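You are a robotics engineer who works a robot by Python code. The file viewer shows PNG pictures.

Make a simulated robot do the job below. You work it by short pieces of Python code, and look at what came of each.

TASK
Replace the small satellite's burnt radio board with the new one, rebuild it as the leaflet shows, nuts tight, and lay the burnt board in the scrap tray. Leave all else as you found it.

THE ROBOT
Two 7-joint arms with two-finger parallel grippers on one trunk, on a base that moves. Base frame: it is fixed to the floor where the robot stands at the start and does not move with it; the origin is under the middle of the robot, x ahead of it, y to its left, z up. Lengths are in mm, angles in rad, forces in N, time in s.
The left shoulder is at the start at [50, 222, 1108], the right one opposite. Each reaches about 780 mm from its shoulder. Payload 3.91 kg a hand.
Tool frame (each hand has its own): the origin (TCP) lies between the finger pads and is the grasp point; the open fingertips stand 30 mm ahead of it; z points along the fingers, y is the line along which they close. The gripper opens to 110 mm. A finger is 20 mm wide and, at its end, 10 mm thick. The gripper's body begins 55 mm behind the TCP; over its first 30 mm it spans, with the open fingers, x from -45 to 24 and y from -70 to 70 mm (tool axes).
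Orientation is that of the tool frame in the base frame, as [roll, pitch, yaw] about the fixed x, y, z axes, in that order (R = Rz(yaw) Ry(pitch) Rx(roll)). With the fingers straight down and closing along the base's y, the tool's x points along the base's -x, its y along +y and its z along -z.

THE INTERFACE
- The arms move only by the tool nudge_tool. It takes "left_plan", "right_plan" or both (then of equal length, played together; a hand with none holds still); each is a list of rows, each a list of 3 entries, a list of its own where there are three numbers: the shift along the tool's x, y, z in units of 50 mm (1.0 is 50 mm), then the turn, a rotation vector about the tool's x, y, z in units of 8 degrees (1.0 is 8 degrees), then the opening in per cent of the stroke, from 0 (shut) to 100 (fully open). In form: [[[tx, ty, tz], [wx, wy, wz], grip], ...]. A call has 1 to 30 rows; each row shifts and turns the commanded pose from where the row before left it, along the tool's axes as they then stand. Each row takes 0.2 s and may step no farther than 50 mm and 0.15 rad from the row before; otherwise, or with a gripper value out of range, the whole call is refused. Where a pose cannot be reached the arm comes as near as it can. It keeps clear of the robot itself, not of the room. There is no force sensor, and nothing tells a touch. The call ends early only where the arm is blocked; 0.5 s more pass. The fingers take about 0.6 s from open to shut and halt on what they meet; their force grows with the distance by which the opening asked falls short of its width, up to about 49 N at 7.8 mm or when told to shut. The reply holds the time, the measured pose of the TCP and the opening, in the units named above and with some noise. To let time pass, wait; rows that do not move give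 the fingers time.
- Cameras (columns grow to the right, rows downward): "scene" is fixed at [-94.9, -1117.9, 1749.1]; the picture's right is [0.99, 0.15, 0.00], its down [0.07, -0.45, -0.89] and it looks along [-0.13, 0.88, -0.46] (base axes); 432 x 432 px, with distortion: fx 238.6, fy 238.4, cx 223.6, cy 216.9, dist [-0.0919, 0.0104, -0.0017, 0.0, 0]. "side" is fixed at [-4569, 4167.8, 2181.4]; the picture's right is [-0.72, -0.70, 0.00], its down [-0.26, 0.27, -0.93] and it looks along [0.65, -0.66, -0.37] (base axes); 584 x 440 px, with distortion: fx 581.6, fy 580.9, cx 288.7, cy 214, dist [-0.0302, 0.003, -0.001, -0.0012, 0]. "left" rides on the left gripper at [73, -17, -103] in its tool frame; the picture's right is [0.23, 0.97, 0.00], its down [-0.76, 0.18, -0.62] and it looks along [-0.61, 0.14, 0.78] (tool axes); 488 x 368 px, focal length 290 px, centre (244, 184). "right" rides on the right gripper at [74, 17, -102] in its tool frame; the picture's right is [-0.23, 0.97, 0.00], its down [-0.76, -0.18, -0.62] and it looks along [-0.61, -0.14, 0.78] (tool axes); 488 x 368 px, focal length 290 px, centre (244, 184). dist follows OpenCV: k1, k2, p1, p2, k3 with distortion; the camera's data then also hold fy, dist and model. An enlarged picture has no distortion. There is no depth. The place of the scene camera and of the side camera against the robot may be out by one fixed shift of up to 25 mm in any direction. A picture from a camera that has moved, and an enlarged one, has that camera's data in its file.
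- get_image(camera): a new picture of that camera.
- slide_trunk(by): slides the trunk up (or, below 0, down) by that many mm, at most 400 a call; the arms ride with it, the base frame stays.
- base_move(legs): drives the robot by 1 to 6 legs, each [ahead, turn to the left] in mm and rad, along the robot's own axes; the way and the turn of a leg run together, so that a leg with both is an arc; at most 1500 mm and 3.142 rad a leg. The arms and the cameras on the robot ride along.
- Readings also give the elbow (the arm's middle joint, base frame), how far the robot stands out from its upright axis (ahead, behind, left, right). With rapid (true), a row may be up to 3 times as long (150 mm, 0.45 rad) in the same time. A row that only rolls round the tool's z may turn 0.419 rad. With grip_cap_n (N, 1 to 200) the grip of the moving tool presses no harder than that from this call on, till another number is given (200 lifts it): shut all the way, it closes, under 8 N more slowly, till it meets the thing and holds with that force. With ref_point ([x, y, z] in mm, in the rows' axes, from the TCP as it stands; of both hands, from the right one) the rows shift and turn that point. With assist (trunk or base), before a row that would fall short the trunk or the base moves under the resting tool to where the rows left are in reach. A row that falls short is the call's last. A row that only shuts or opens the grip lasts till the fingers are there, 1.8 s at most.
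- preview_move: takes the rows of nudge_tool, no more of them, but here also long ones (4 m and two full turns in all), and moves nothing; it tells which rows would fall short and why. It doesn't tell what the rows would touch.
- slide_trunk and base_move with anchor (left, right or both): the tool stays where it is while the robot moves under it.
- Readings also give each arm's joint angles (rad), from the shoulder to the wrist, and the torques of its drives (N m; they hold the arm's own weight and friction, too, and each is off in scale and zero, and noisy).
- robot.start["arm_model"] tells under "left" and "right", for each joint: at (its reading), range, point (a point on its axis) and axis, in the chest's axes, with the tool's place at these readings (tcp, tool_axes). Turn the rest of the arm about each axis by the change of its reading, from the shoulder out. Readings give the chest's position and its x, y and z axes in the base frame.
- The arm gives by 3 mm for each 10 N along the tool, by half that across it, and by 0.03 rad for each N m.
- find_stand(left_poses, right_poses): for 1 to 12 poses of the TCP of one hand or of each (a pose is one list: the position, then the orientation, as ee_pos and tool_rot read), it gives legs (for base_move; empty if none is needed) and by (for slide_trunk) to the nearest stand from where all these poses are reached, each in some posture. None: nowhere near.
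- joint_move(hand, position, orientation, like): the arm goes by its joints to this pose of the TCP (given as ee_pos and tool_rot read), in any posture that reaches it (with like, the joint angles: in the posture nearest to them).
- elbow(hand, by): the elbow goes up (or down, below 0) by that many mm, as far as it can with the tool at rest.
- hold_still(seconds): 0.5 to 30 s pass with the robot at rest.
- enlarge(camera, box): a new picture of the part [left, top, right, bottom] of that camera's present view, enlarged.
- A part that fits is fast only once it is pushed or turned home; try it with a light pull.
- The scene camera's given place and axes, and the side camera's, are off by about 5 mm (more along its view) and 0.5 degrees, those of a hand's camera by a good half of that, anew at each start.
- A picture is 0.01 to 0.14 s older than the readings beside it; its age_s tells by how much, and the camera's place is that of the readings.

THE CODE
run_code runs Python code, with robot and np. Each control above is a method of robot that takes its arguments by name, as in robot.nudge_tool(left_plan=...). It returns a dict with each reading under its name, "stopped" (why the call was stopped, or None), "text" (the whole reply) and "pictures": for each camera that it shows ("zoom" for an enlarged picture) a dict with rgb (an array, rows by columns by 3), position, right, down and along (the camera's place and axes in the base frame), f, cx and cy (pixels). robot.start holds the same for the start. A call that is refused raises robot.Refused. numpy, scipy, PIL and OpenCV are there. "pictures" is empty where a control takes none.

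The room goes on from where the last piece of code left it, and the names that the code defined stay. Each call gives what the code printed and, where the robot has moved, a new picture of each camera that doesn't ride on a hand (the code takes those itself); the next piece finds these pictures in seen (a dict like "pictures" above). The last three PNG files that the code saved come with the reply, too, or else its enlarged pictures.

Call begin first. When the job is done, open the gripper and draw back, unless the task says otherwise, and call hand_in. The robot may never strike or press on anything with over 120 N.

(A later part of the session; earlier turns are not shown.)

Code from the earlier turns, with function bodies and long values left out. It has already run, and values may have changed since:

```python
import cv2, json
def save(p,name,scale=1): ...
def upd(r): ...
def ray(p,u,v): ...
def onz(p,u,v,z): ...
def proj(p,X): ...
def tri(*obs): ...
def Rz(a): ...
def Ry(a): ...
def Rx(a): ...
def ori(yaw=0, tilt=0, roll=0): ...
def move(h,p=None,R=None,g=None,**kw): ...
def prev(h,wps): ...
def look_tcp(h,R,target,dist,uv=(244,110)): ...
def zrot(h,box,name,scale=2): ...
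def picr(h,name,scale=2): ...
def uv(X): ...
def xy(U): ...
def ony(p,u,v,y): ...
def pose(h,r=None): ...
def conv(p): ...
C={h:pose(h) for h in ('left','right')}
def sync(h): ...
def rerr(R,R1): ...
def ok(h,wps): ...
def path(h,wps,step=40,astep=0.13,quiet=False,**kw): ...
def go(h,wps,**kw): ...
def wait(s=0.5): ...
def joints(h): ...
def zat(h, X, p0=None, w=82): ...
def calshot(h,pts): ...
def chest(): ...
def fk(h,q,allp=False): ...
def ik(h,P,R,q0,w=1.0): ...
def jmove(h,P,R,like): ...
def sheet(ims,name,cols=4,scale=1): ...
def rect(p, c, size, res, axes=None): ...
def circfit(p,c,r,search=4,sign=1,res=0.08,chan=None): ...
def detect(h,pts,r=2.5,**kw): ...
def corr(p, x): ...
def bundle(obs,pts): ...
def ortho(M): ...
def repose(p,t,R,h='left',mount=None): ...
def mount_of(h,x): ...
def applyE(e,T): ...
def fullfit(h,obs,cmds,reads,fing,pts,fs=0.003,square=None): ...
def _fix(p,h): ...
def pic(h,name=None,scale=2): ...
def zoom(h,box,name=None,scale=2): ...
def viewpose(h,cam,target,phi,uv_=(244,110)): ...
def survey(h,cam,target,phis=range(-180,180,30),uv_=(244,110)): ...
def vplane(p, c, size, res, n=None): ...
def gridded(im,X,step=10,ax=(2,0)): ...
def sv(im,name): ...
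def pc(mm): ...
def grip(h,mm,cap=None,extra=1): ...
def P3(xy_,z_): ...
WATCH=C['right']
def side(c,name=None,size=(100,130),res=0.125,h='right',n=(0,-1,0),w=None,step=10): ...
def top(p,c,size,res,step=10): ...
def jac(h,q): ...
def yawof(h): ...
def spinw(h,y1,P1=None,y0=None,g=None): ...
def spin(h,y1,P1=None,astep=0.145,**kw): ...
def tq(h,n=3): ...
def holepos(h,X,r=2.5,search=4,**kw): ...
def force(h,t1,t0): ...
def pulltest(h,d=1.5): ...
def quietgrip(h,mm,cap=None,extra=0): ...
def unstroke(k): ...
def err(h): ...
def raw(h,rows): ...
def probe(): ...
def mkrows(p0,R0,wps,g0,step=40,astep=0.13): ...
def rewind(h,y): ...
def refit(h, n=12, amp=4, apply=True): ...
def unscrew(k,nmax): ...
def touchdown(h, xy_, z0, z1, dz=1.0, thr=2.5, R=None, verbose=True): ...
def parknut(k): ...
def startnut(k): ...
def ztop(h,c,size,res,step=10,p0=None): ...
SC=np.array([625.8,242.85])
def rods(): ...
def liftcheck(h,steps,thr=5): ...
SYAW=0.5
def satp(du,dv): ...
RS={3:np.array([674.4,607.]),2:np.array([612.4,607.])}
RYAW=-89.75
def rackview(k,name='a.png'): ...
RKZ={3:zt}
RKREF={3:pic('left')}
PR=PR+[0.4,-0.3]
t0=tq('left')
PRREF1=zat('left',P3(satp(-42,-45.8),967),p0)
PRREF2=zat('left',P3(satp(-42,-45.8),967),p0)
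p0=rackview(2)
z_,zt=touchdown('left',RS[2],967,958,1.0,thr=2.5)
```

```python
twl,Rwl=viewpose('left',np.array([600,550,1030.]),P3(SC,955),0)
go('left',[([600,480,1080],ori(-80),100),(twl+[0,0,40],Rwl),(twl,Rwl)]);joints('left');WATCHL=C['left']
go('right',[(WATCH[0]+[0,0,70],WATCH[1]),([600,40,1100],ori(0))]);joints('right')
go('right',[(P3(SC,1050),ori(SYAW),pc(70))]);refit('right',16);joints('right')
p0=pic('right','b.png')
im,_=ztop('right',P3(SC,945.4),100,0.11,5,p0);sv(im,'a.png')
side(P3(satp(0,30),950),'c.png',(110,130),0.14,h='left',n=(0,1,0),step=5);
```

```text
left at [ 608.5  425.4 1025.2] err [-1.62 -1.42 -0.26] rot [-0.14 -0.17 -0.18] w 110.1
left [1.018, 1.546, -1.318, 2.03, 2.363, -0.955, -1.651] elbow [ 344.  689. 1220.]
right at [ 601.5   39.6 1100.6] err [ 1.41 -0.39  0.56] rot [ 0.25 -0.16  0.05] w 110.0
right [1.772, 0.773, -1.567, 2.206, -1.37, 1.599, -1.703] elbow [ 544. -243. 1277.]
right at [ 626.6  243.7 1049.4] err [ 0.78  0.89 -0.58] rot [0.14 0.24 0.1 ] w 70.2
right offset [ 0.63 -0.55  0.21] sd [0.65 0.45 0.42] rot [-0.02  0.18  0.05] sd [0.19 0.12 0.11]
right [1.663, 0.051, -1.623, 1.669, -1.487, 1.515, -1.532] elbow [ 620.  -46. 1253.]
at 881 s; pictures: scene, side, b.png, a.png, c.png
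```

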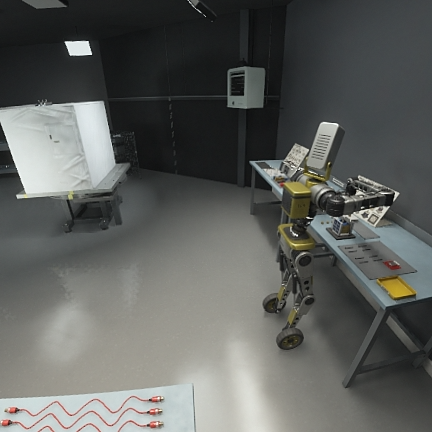

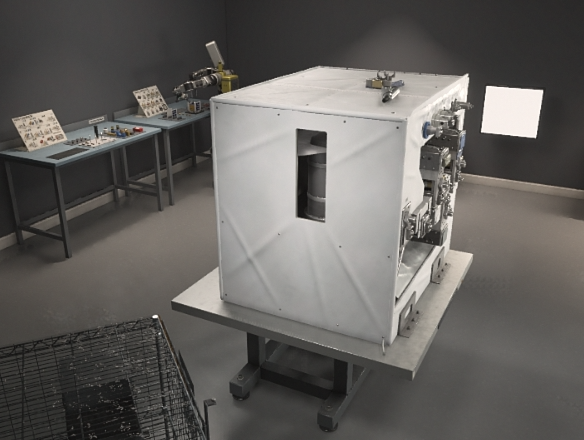

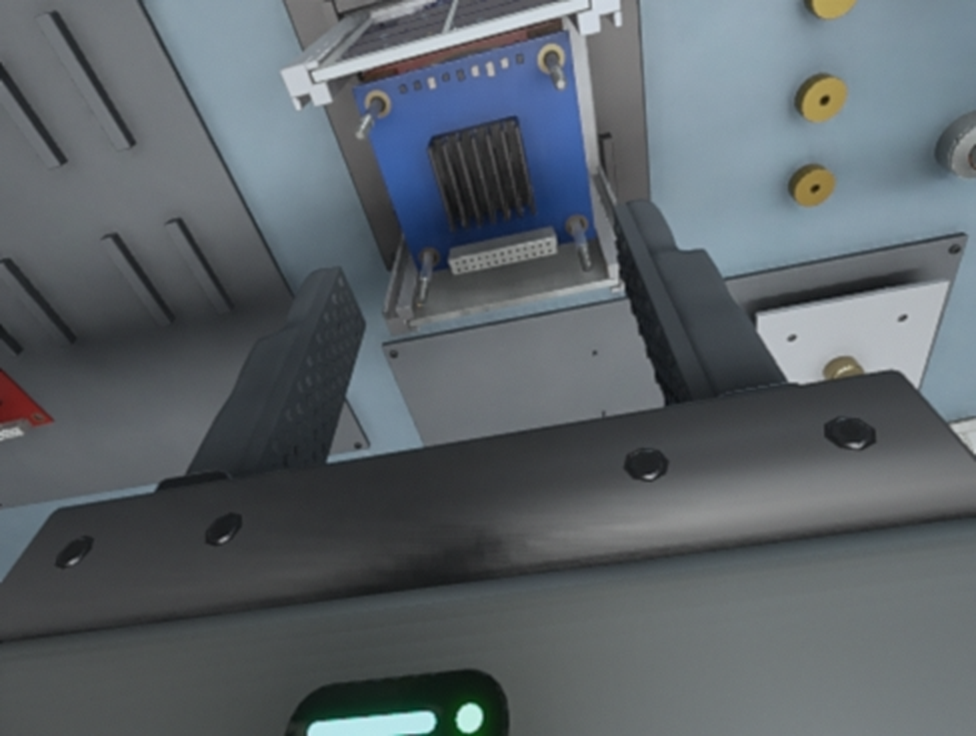

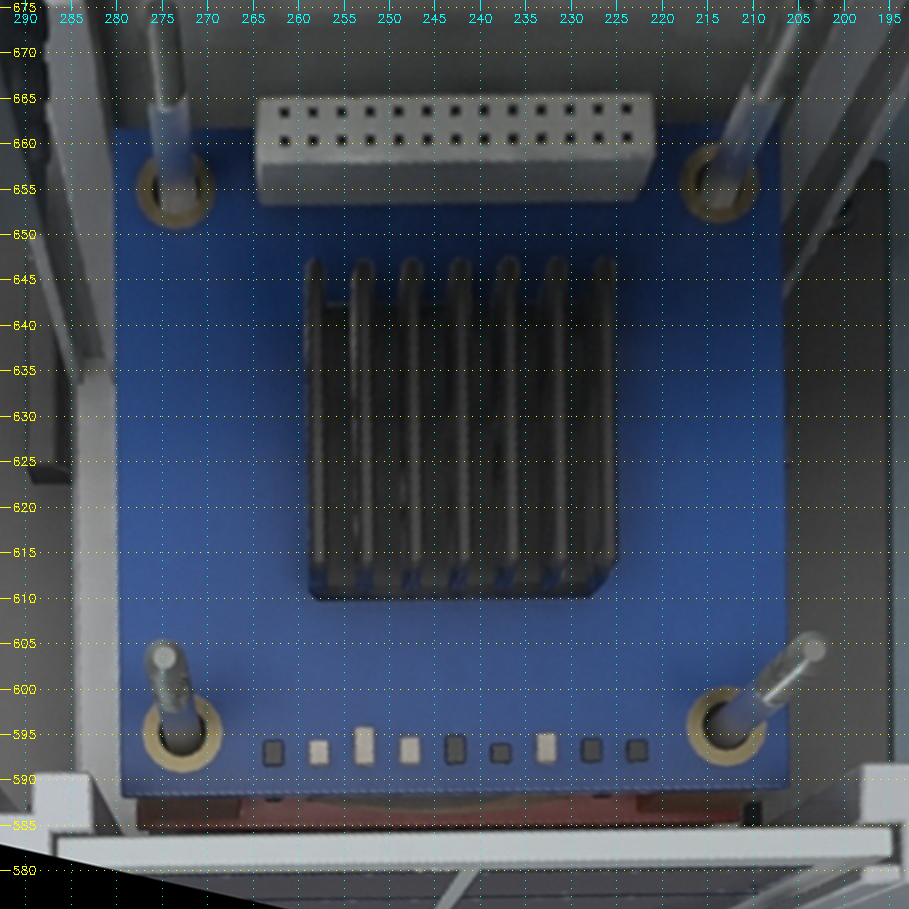

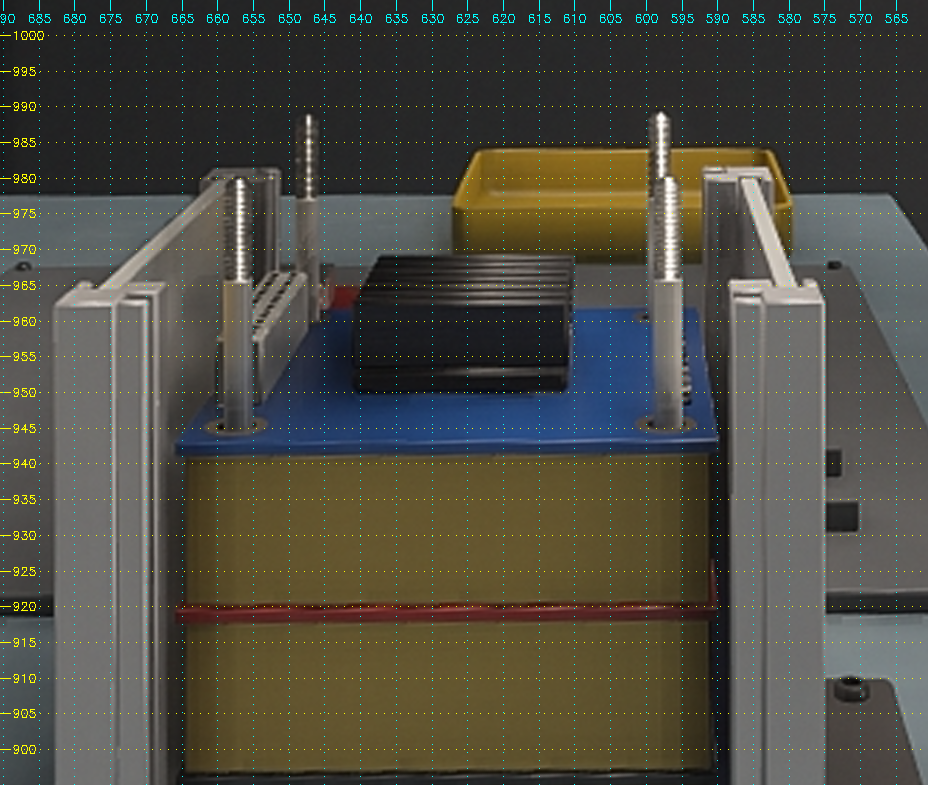

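```python
SYAW=0.55;SC=np.array([625.6,243.05])
go('right',[(P3(SC,1015),ori(SYAW),pc(46),15),(P3(SC,977.5),None,None,8)]);wait();t0=tq('right')
a0=side(P3(satp(0,30),960),None,(60,110),0.16,h='left',n=(0,1,0),step=5)
grip('right',0,30,2);print(force('right',tq('right'),t0))
BLT=C['right'];BLREF0=pic('right')
liftcheck('right',[1.5,3,6,12,20,28,33],thr=4)
wait();BLREF1=ztop('right',P3(SC,979),100,0.11,5)
liftcheck('right',[5,10,20],thr=4)
a1=side(P3(satp(0,30),985),None,(60,110),0.16,h='left',n=(0,1,0),step=5)
sheet([a0,a1],'a.png',2);sv(BLREF1[0],'b.png')
```

```text
right at [624.9 242.9 978.1] err [-0.66 -0.2   0.55] rot [-0.07 -0.29 -0.23] w 45.8
right grip 0 -> 30.8
[ 0.069 -0.261 -0.013]
[(1.5, [-0.1, -0.0, 0.3]), (3, [-0.1, -0.0, 0.1]), (6, [-0.1, -0.1, -0.0]), (12, [-0.4, -0.1, 0.5]), (20, [-0.2, -0.1, 0.2]), (28, [-0.1, -0.0, 0.3]), (33, [-0.2, -0.1, 0.3])]
[(5, [-0.2, -0.1, 0.0]), (10, [-0.3, -0.1, -0.1]), (20, [-0.1, -0.2, 0.1])]
at 906 s; pictures: scene, side, a.png, b.png
```

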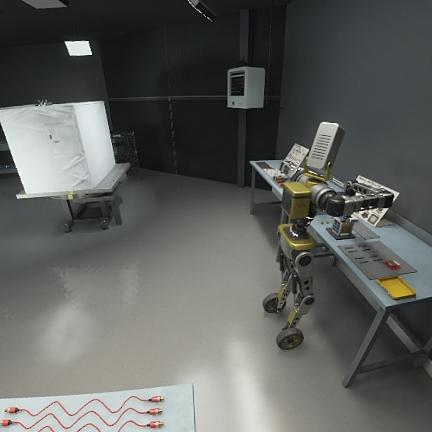

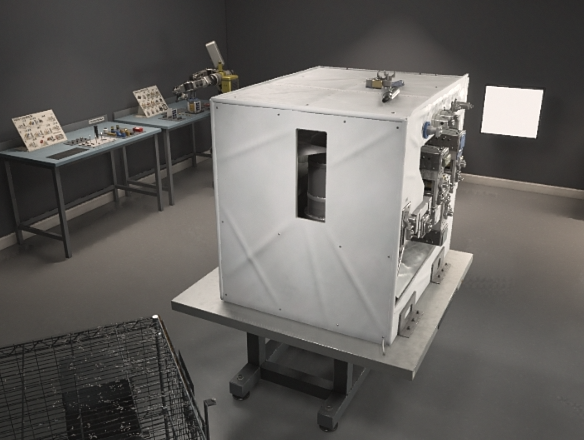

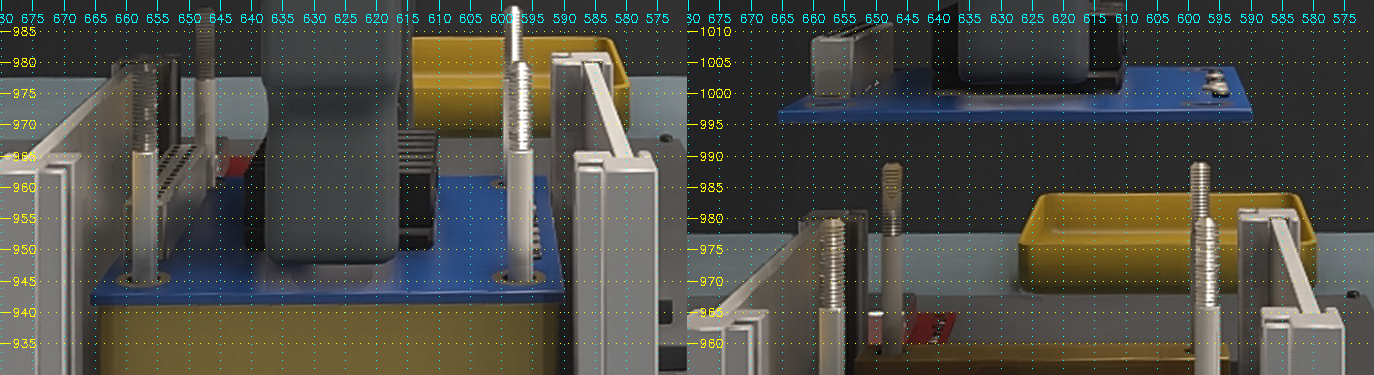

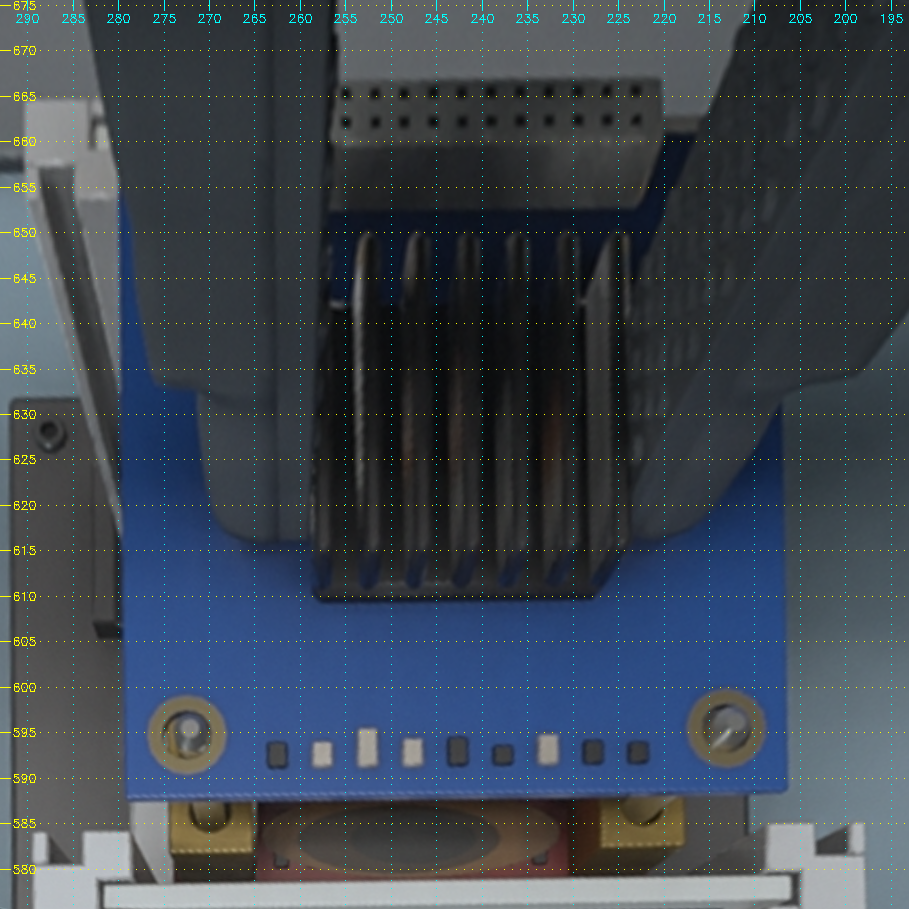

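```python
go('right',[(P3(SC,1040),None),([600,40,1040],ori(0)),([600,0,1020],ori(0))]);wait()
p0=pic('right','b.png');sv(top(p0,[640,-30,860],(260,300),0.3,20),'a.png')
```

```text
right at [ 599.5    0.3 1020.8] err [-0.51  0.22  0.78] rot [ 0.11 -0.17 -0.17] w 30.8
at 909 s; pictures: scene, side, b.png, a.png
```

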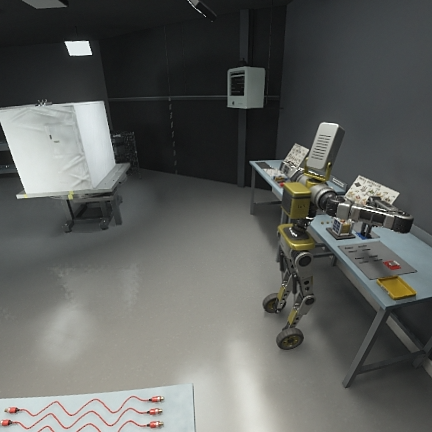

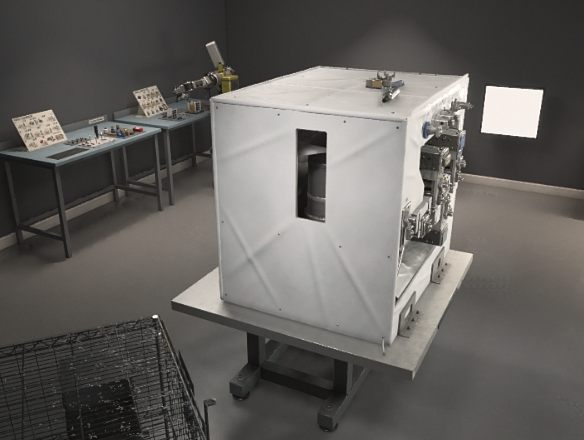

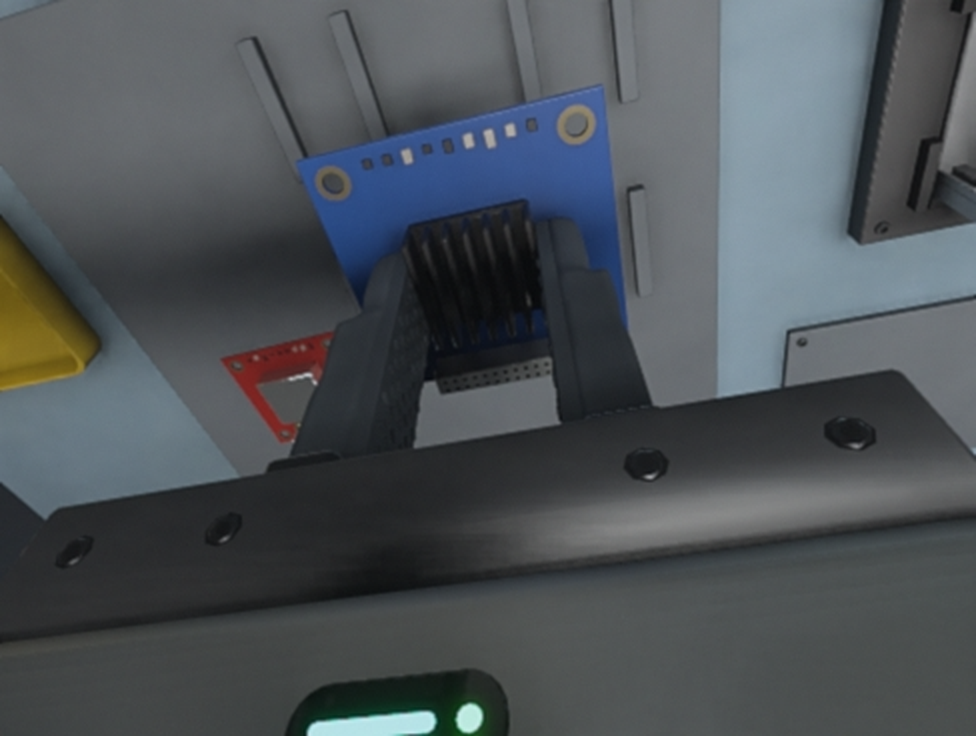

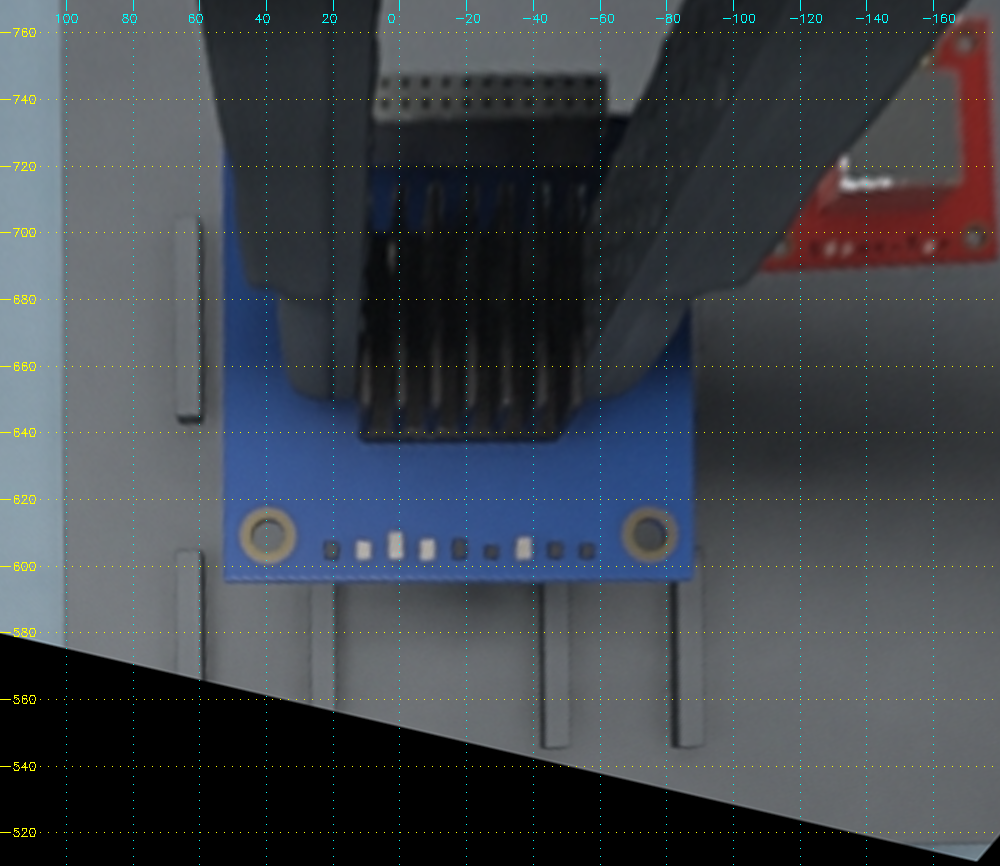

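```python
BLP=np.array([675,43.])
go('right',[(P3(BLP,1000),ori(0.3)),(P3(BLP,905),None,None,30)])
z_,zt=touchdown('right',BLP,899,888);print(zt)
path('right',[(P3(BLP,zt-0.2),None)]);BLZ=zt;BLREF2=pic('right');grip('right',46)
path('right',[(P3(BLP,zt+25),None,None,8),(P3(BLP,960),None)]);wait();pic('right','b.png')
go('right',[(P3(BLP,1050),None),(P3(SC+[10,0],1050),ori(SYAW,-6),pc(100))]);wait()
p0=pic('right');sv(ztop('right',P3(SC,943.8),100,0.11,5,p0)[0],'a.png')
side(P3(satp(0,35),945),'c.png',(70,110),0.14,h='left',n=(0,1,0),step=5);
```

```text
right at [675.8  43.9 906.1] err [0.85 0.91 1.09] rot [ 0.05 -0.06  0.11] w 30.8
[(898.0, [0.3, -0.1, -0.2]), (897.0, [-0.2, -0.5, 2.9])]
897.8753179251531
right at [676.1  42.7 898. ] err [ 1.11 -0.31  0.29] rot [-0.13 -0.18  0.17] w 30.8
right grip 46 -> 46.0
right at [674.6  43.  960.8] err [-0.39  0.01  0.79] rot [-0.01 -0.17  0.17] w 46.0
right at [ 635.2  245.1 1050.2] err [-0.42  2.09  0.2 ] rot [-0.03  0.05  0.06] w 100.5
at 921 s; pictures: scene, side, b.png, a.png, c.png
```

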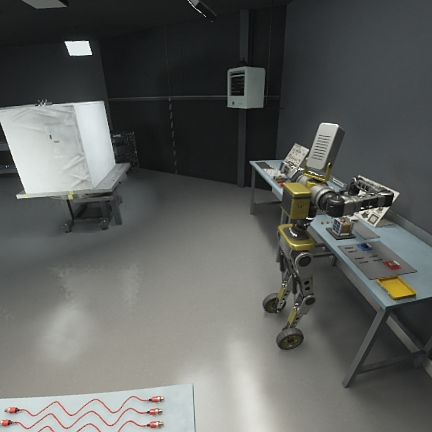

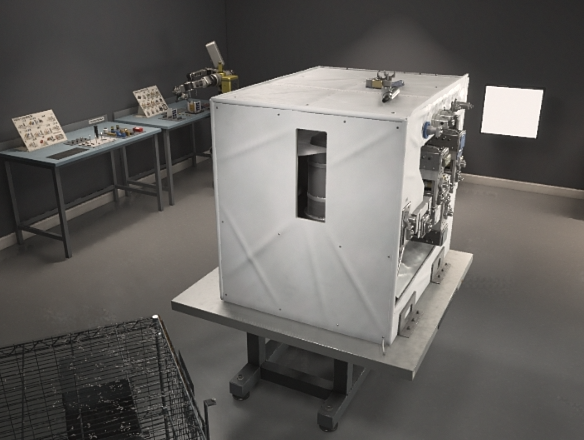

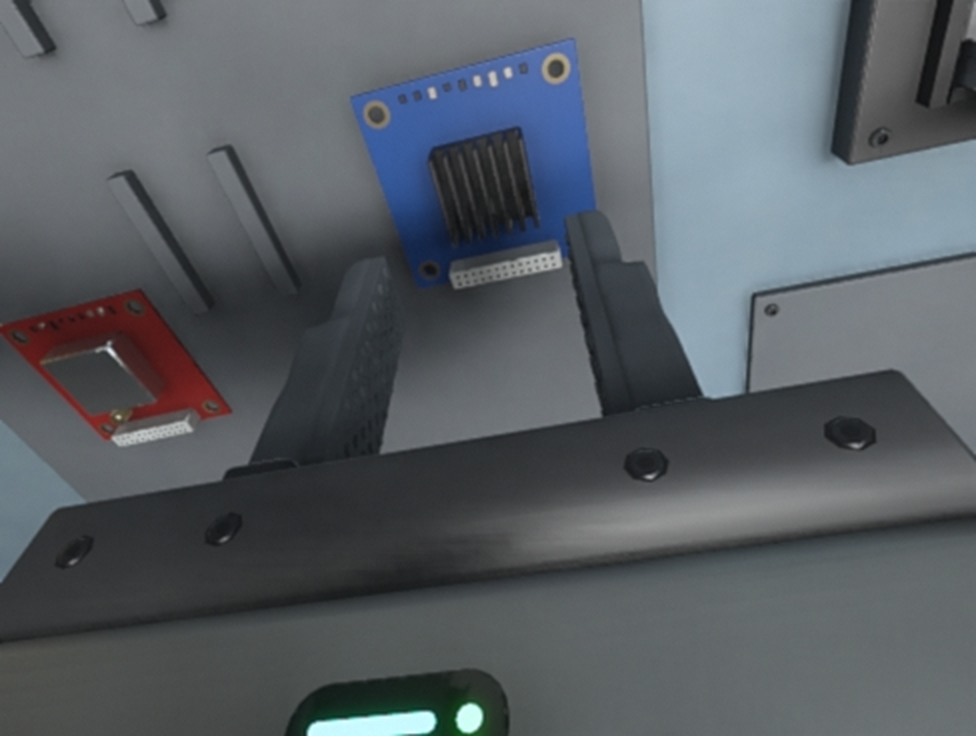

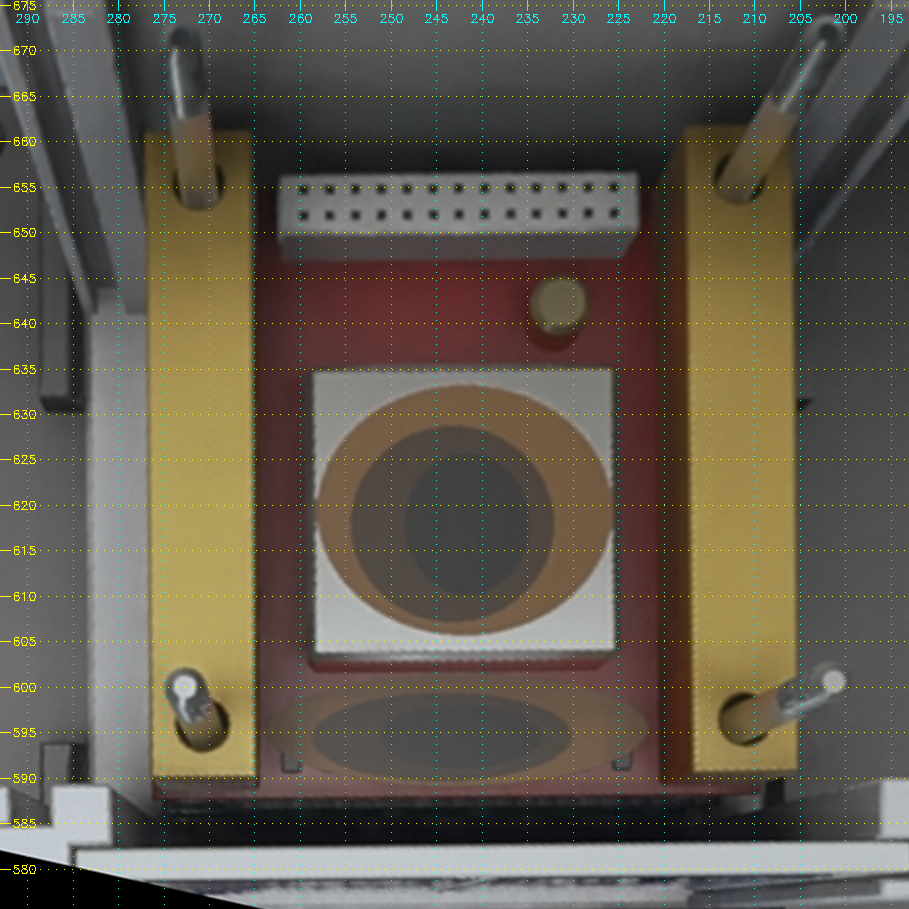

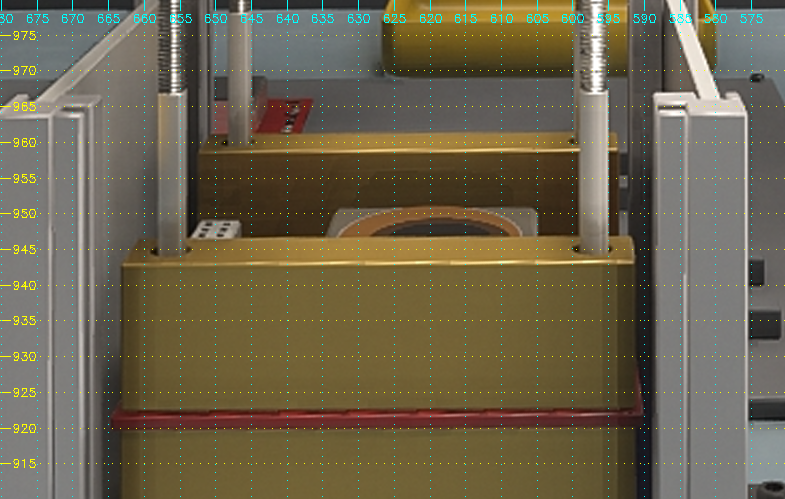

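```python
SL=satp(0,30);SR=satp(0,-30)
def rodtips(h,ks=(0,1,2,3),p0=None,show=None,z=980.0):
    p0=p0 or pic(h);out={};ims=[]
    for k in ks:
        X=P3(rods()[k],z);u,v=proj(p0,X)
        if not(5<u<483 and 5<v<250): continue
        z_=zat(h,X,p0)
        c=[circfit(z_,X,1.0,search=3.0,sign=s,res=0.04) for s in (1,-1)];Y,rr,sc=max(c,key=lambda t:t[2])
        out[k]=((Y-X)[:2].round(2),round(float(sc),2))
        im,XX=rect(z_,X,12,0.04);im=gridded(im,XX,2,ax=(0,1));cv2.circle(im,(int(150-(Y-X)[1]/0.04),int(150-(Y-X)[0]/0.04)),25,(255,0,0),1);ims.append(im)
    if show and ims: sheet(ims,show,4)
    return out
go('right',[(P3(SL,1020),ori(SYAW),pc(24),15)]);wait();err('right')
print(rodtips('right',show='b.png'))
path('right',[(P3(SL,985),None,None,8)]);wait();err('right')
p0=pic('right','c.png');sv(ztop('right',P3(SL,943.8),(90,40),0.1,5,p0)[0],'a.png')
```

```text
right at [ 627.2  273.4 1020.3] err [1.88 0.38 0.29] rot [-0.2 -0.  -0. ] w 70.4
right cmd [ 625.34  273.01 1020.01] read-cmd [ 0.24 -0.9   0.59] [-0.26 -0.01  0.11] fk-cmd [ 0.77 -0.17  0.33] chest [210.1, 241.3, 1224.9]
{0: (array([-2.62,  0.74]), 0.32), 1: (array([-0.86, -0.22]), 0.43), 2: (array([-1.22, -0.18]), 0.83), 3: (array([-1.5 ,  0.34]), 0.32)}
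right at [625.2 274.1 985.4] err [-0.1   1.08  0.39] rot [-0.26 -0.01  0.11] w 24.3
right cmd [625.34 273.01 985.01] read-cmd [-0.2   1.11  0.59] [-0.26 -0.01  0.11] fk-cmd [0.6  0.72 0.93] chest [210.1, 241.3, 1224.9]
at 925 s; pictures: scene, side, b.png, c.png, a.png
```

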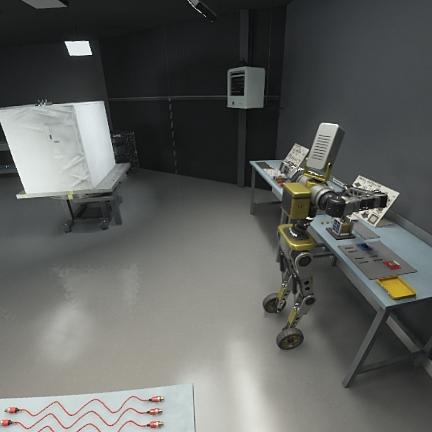

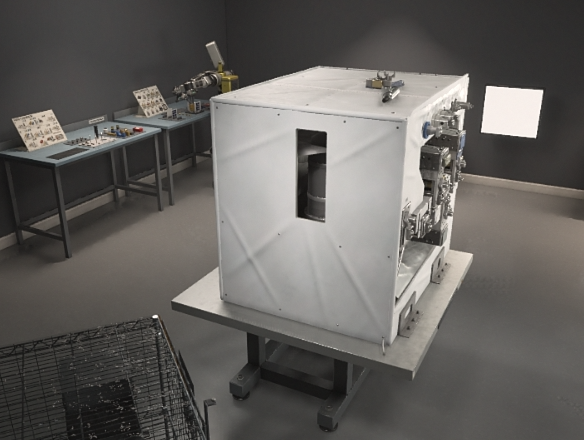

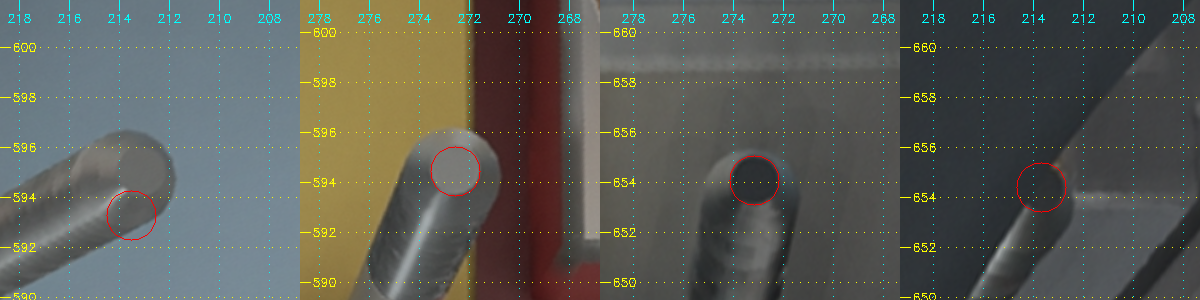

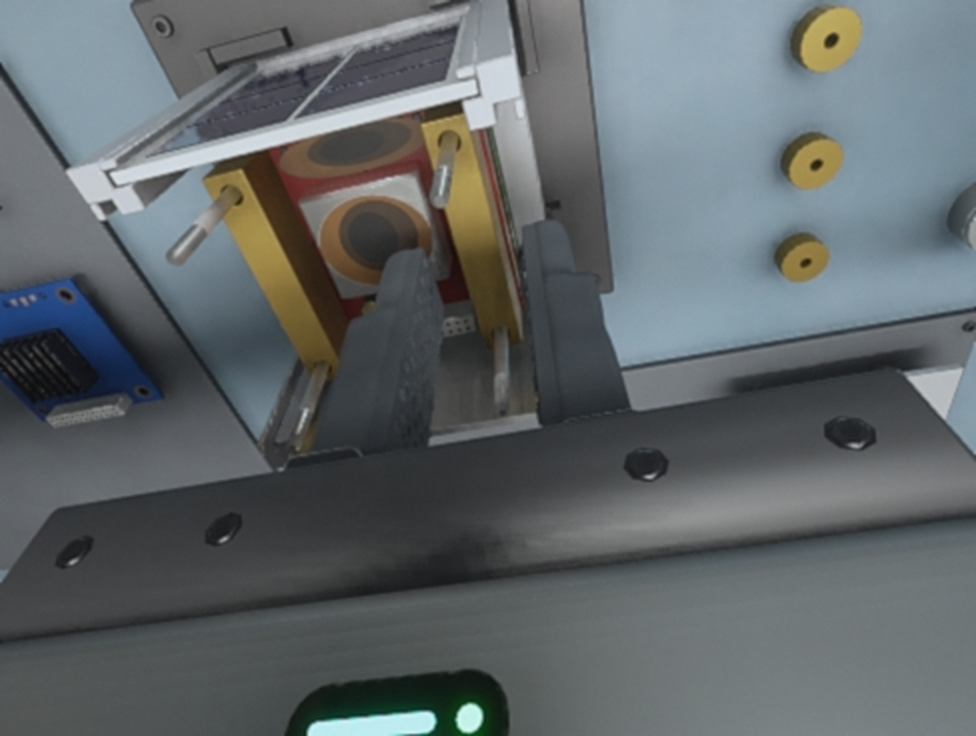

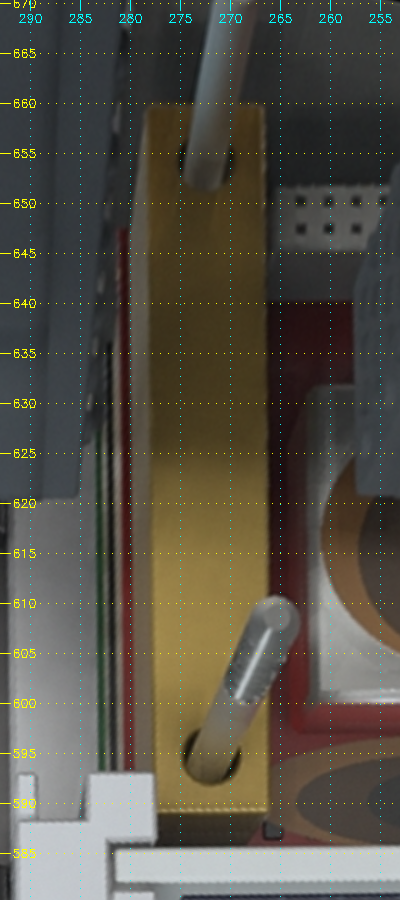

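```python
SLG=np.array([624.6,272.3])
path('right',[(P3(SLG,975),None,None,5)],quiet=True)
z_,zt=touchdown('right',SLG,971,967,2.0);assert zt is None
t0=tq('right');grip('right',0,30,2);print(force('right',tq('right'),t0))
a0=side(P3(satp(0,36),950),None,(60,110),0.16,h='left',n=(0,1,0),step=5)
SLT=C['right'];SLREF0=pic('right')
liftcheck('right',[1.5,3,6,12,20,28,35],thr=4)
wait();SLREF1=ztop('right',P3(SLG,978.8),(90,40),0.1,5)
liftcheck('right',[8,16,24,32],thr=4)
a1=side(P3(satp(0,36),990),None,(60,110),0.16,h='left',n=(0,1,0),step=5)
sheet([a0,a1],'a.png',2);sv(SLREF1[0],'b.png')
```

```text
[(969.0, [-0.0, 0.0, -0.3]), (967.0, [0.1, -0.1, 0.1])]
right grip 0 -> 10.9
[ 0.016 -0.077 -0.199]
[(1.5, [-0.0, 0.1, -0.4]), (3, [-0.1, -0.1, -0.6]), (6, [0.0, 0.0, -0.5]), (12, [-0.1, 0.0, -0.2]), (20, [-0.2, 0.4, -0.4]), (28, [-0.3, 0.2, 0.0]), (35, [-0.3, 0.2, -0.3])]
[(8, [-0.2, -0.2, 0.2]), (16, [-0.1, -0.0, -0.1]), (24, [-0.3, 0.0, -0.2]), (32, [-0.4, 0.1, -0.2])]
at 959 s; pictures: scene, side, a.png, b.png
```

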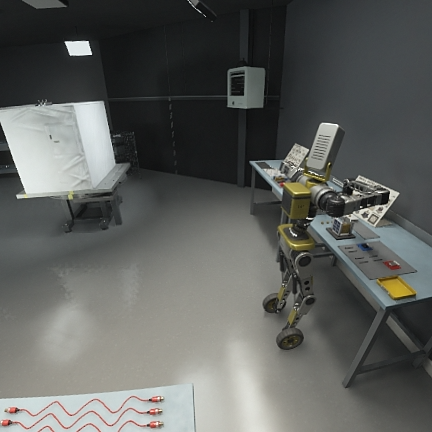

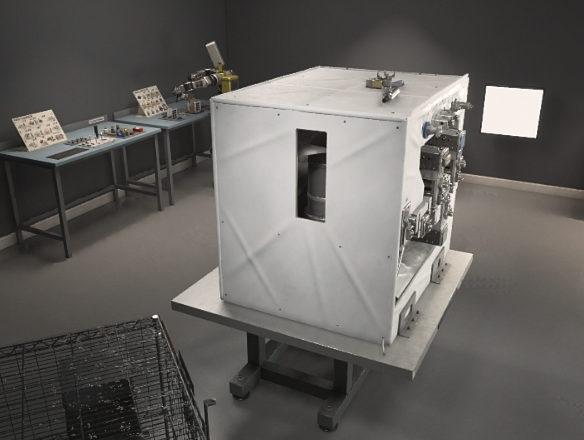

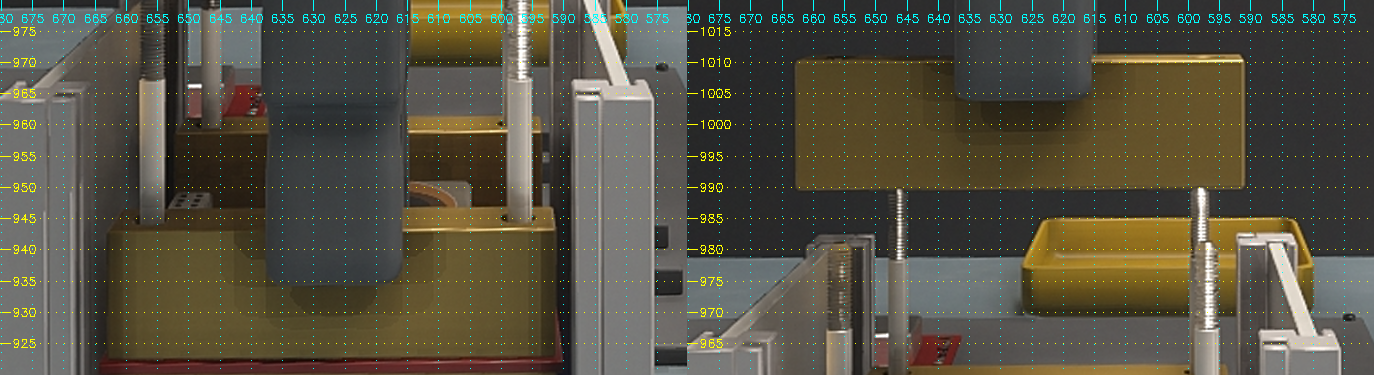

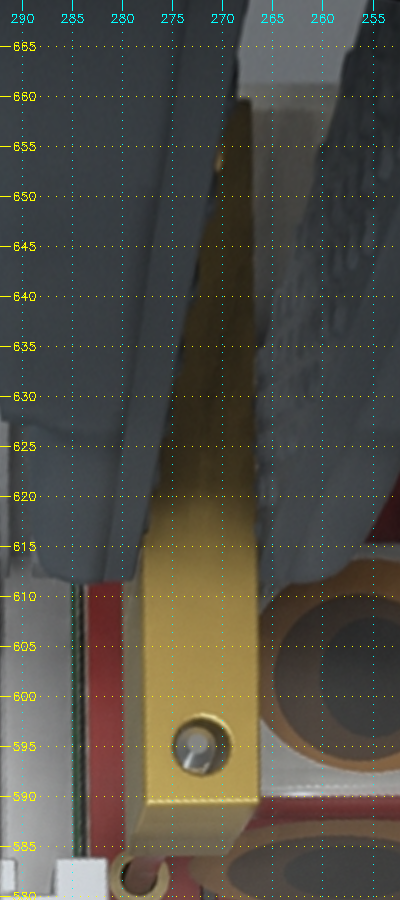

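```python
SPP={'L':np.array([575,43.]),'R':np.array([575,-67.])};SPZ={};SPREF={}
def parkspacer(k):
    go('right',[(P3(C['right'][0],1050),None),(P3(SPP[k],1050),ori(0.3)),(P3(SPP[k],912),None,None,30)],quiet=True)
    z_,zt=touchdown('right',SPP[k],905,895);print(zt)
    path('right',[(P3(SPP[k],zt-0.2),None)]);SPZ[k]=zt;SPREF[k]=pic('right');grip('right',24)
    path('right',[(P3(SPP[k],zt+20),None,None,8),(P3(SPP[k],950),None)]);wait();pic('right','b.png')
    path('right',[(P3(SPP[k],1040),None)],quiet=True)
parkspacer('L')
SRG=SR+[-0.7,-0.7]
go('right',[(P3(SRG,1040),ori(SYAW)),(P3(SRG,1015),None,None,12),(P3(SRG,985),None,None,8)]);wait();err('right')
p0=pic('right','c.png');sv(ztop('right',P3(SR,943.8),(90,40),0.1,5,p0)[0],'a.png');print(SRG)
```

```text
[(904.0, [0.2, -0.0, -0.3]), (903.0, [0.3, -0.1, -0.5]), (902.0, [0.0, 0.0, -0.5]), (901.0, [0.3, -0.0, -0.7]), (900.0, [0.6, -0.4, 2.0]), (899.0, [0.7, -0.2, 2.1]), (898.0, [0.3, -0.8, 5.6])]
899.6689167740338
right at [576.1  43.1 900.7] err [1.12 0.06 1.26] rot [-0.26 -0.06  0.29] w 10.8
right grip 24 -> 23.9
right at [575.4  41.7 950.6] err [ 0.4  -1.3   0.56] rot [-0.26 -0.06  0.29] w 23.9
right at [624.2 213.  985.2] err [-0.91  0.62  0.18] rot [ 0.04  0.05 -0.06] w 23.9
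right cmd [625.15 212.39 985.02] read-cmd [-1.13  0.58  0.38] [ 0.04  0.05 -0.06] fk-cmd [-1.35  1.1  -0.08] chest [208.4, 241.5, 1231.5]
[625.188 212.351]
at 981 s; pictures: scene, side, b.png, c.png, a.png
```

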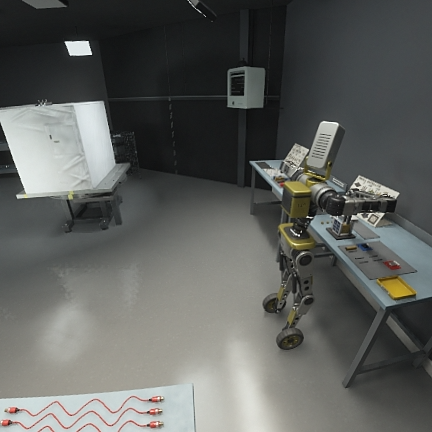

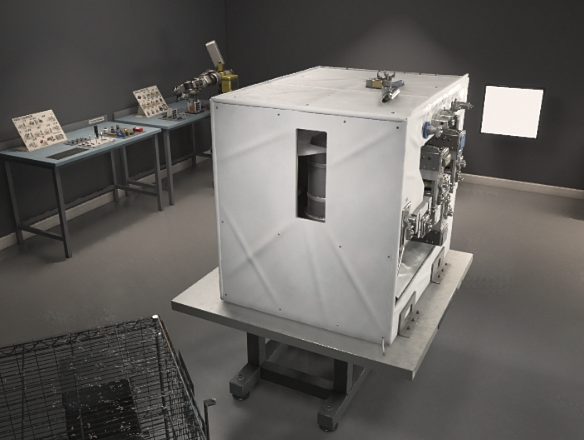

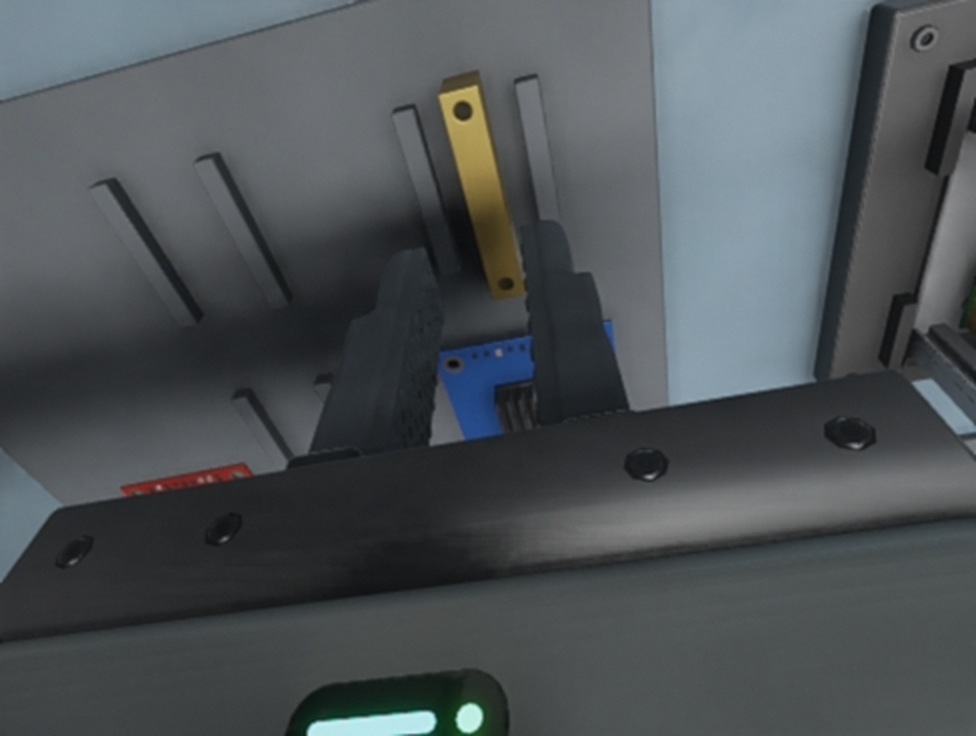

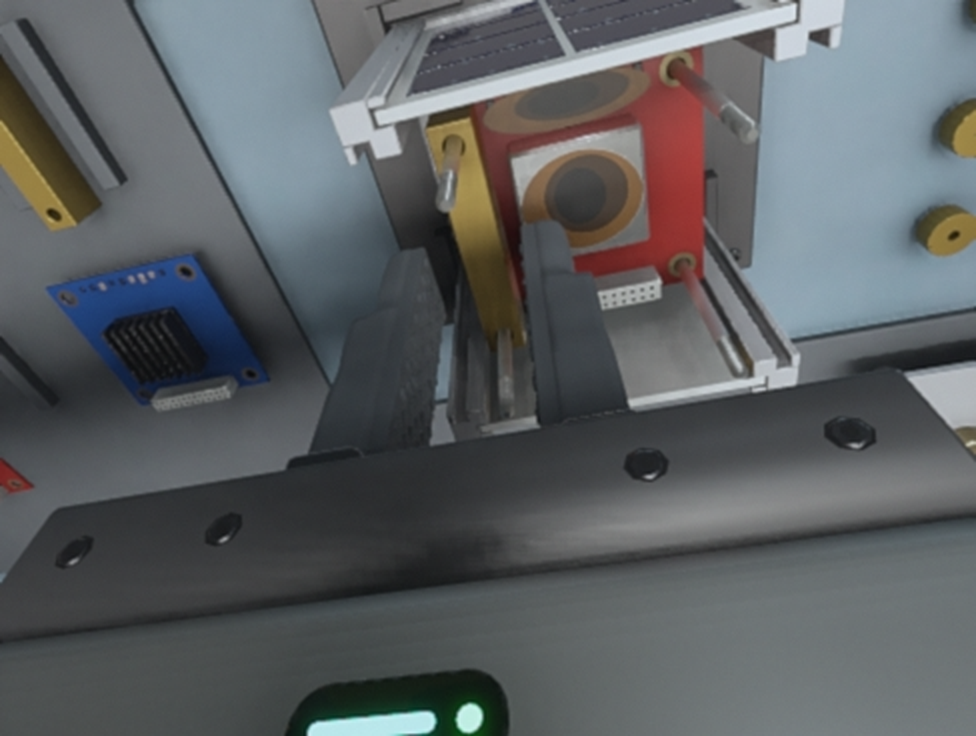

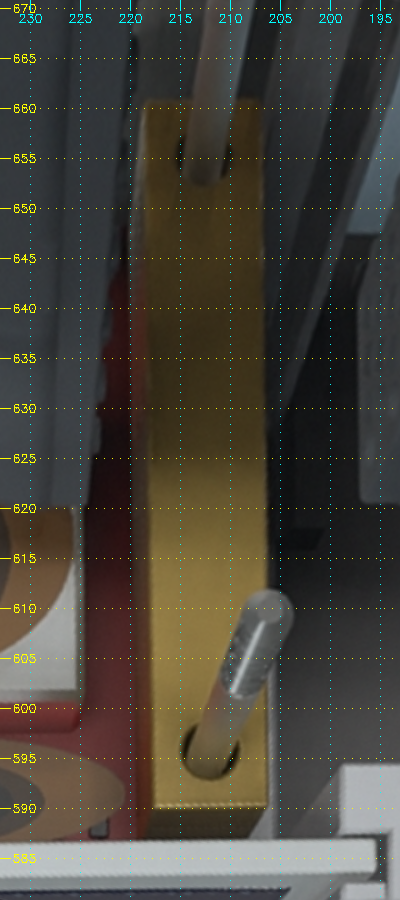

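```python
SRG=np.array([625.4,212.3])
path('right',[(P3(SRG,975),None,None,5)],quiet=True)
z_,zt=touchdown('right',SRG,971,967,2.0);assert zt is None
t0=tq('right');grip('right',0,30,2);print(force('right',tq('right'),t0))
SRT=C['right'];SRREF0=pic('right')
liftcheck('right',[1.5,3,6,12,20,28,35],thr=4)
liftcheck('right',[8,16,24,32],thr=4)
parkspacer('R')
RG=SC+[-0.3,-0.5]
go('right',[(P3(RG,1040),ori(SYAW),pc(50)),(P3(RG,1015),None,None,12),(P3(RG,990),None,None,8)]);wait();err('right')
p0=pic('right','c.png');sv(ztop('right',P3(SC,923),90,0.1,5,p0)[0],'a.png');print(RG)
```

```text
[(969.0, [0.1, 0.2, -0.4]), (967.0, [0.1, 0.1, 0.1])]
right grip 0 -> 11.1
[ 0.065 -0.07   0.305]
[(1.5, [0.1, 0.0, -0.2]), (3, [0.2, -0.1, 0.1]), (6, [0.1, -0.0, -0.4]), (12, [0.1, 0.1, -0.1]), (20, [-0.1, -0.1, -0.4]), (28, [-0.1, -0.1, -0.0]), (35, [-0.1, 0.0, -0.1])]
[(8, [-0.0, 0.1, 0.4]), (16, [-0.3, -0.0, -0.1]), (24, [-0.2, -0.1, 0.4]), (32, [-0.4, -0.2, 0.0])]
[(904.0, [0.0, -0.1, 0.2]), (903.0, [0.3, -0.0, 0.2]), (902.0, [0.2, -0.1, 0.0]), (901.0, [0.5, -0.2, 2.1]), (900.0, [0.4, -0.4, 3.8])]
901.1348049967135
right at [575.  -66.7 901.4] err [-0.    0.27  0.44] rot [0.04 0.05 0.17] w 11.0
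right grip 24 -> 23.9
right at [575.4 -66.7 951.1] err [0.43 0.35 1.14] rot [0.04 0.05 0.17] w 23.9
right at [624.6 243.1 990.1] err [-0.68  0.5   0.08] rot [ 0.04  0.05 -0.06] w 50.0
right cmd [625.27 242.56 990.02] read-cmd [-0.58  0.48  0.18] [ 0.04  0.05 -0.06] fk-cmd [ 0.56 -0.48  0.44] chest [209.9, 240.6, 1230.3]
[625.3  242.55]
at 1045 s; pictures: scene, side, b.png, c.png, a.png
```

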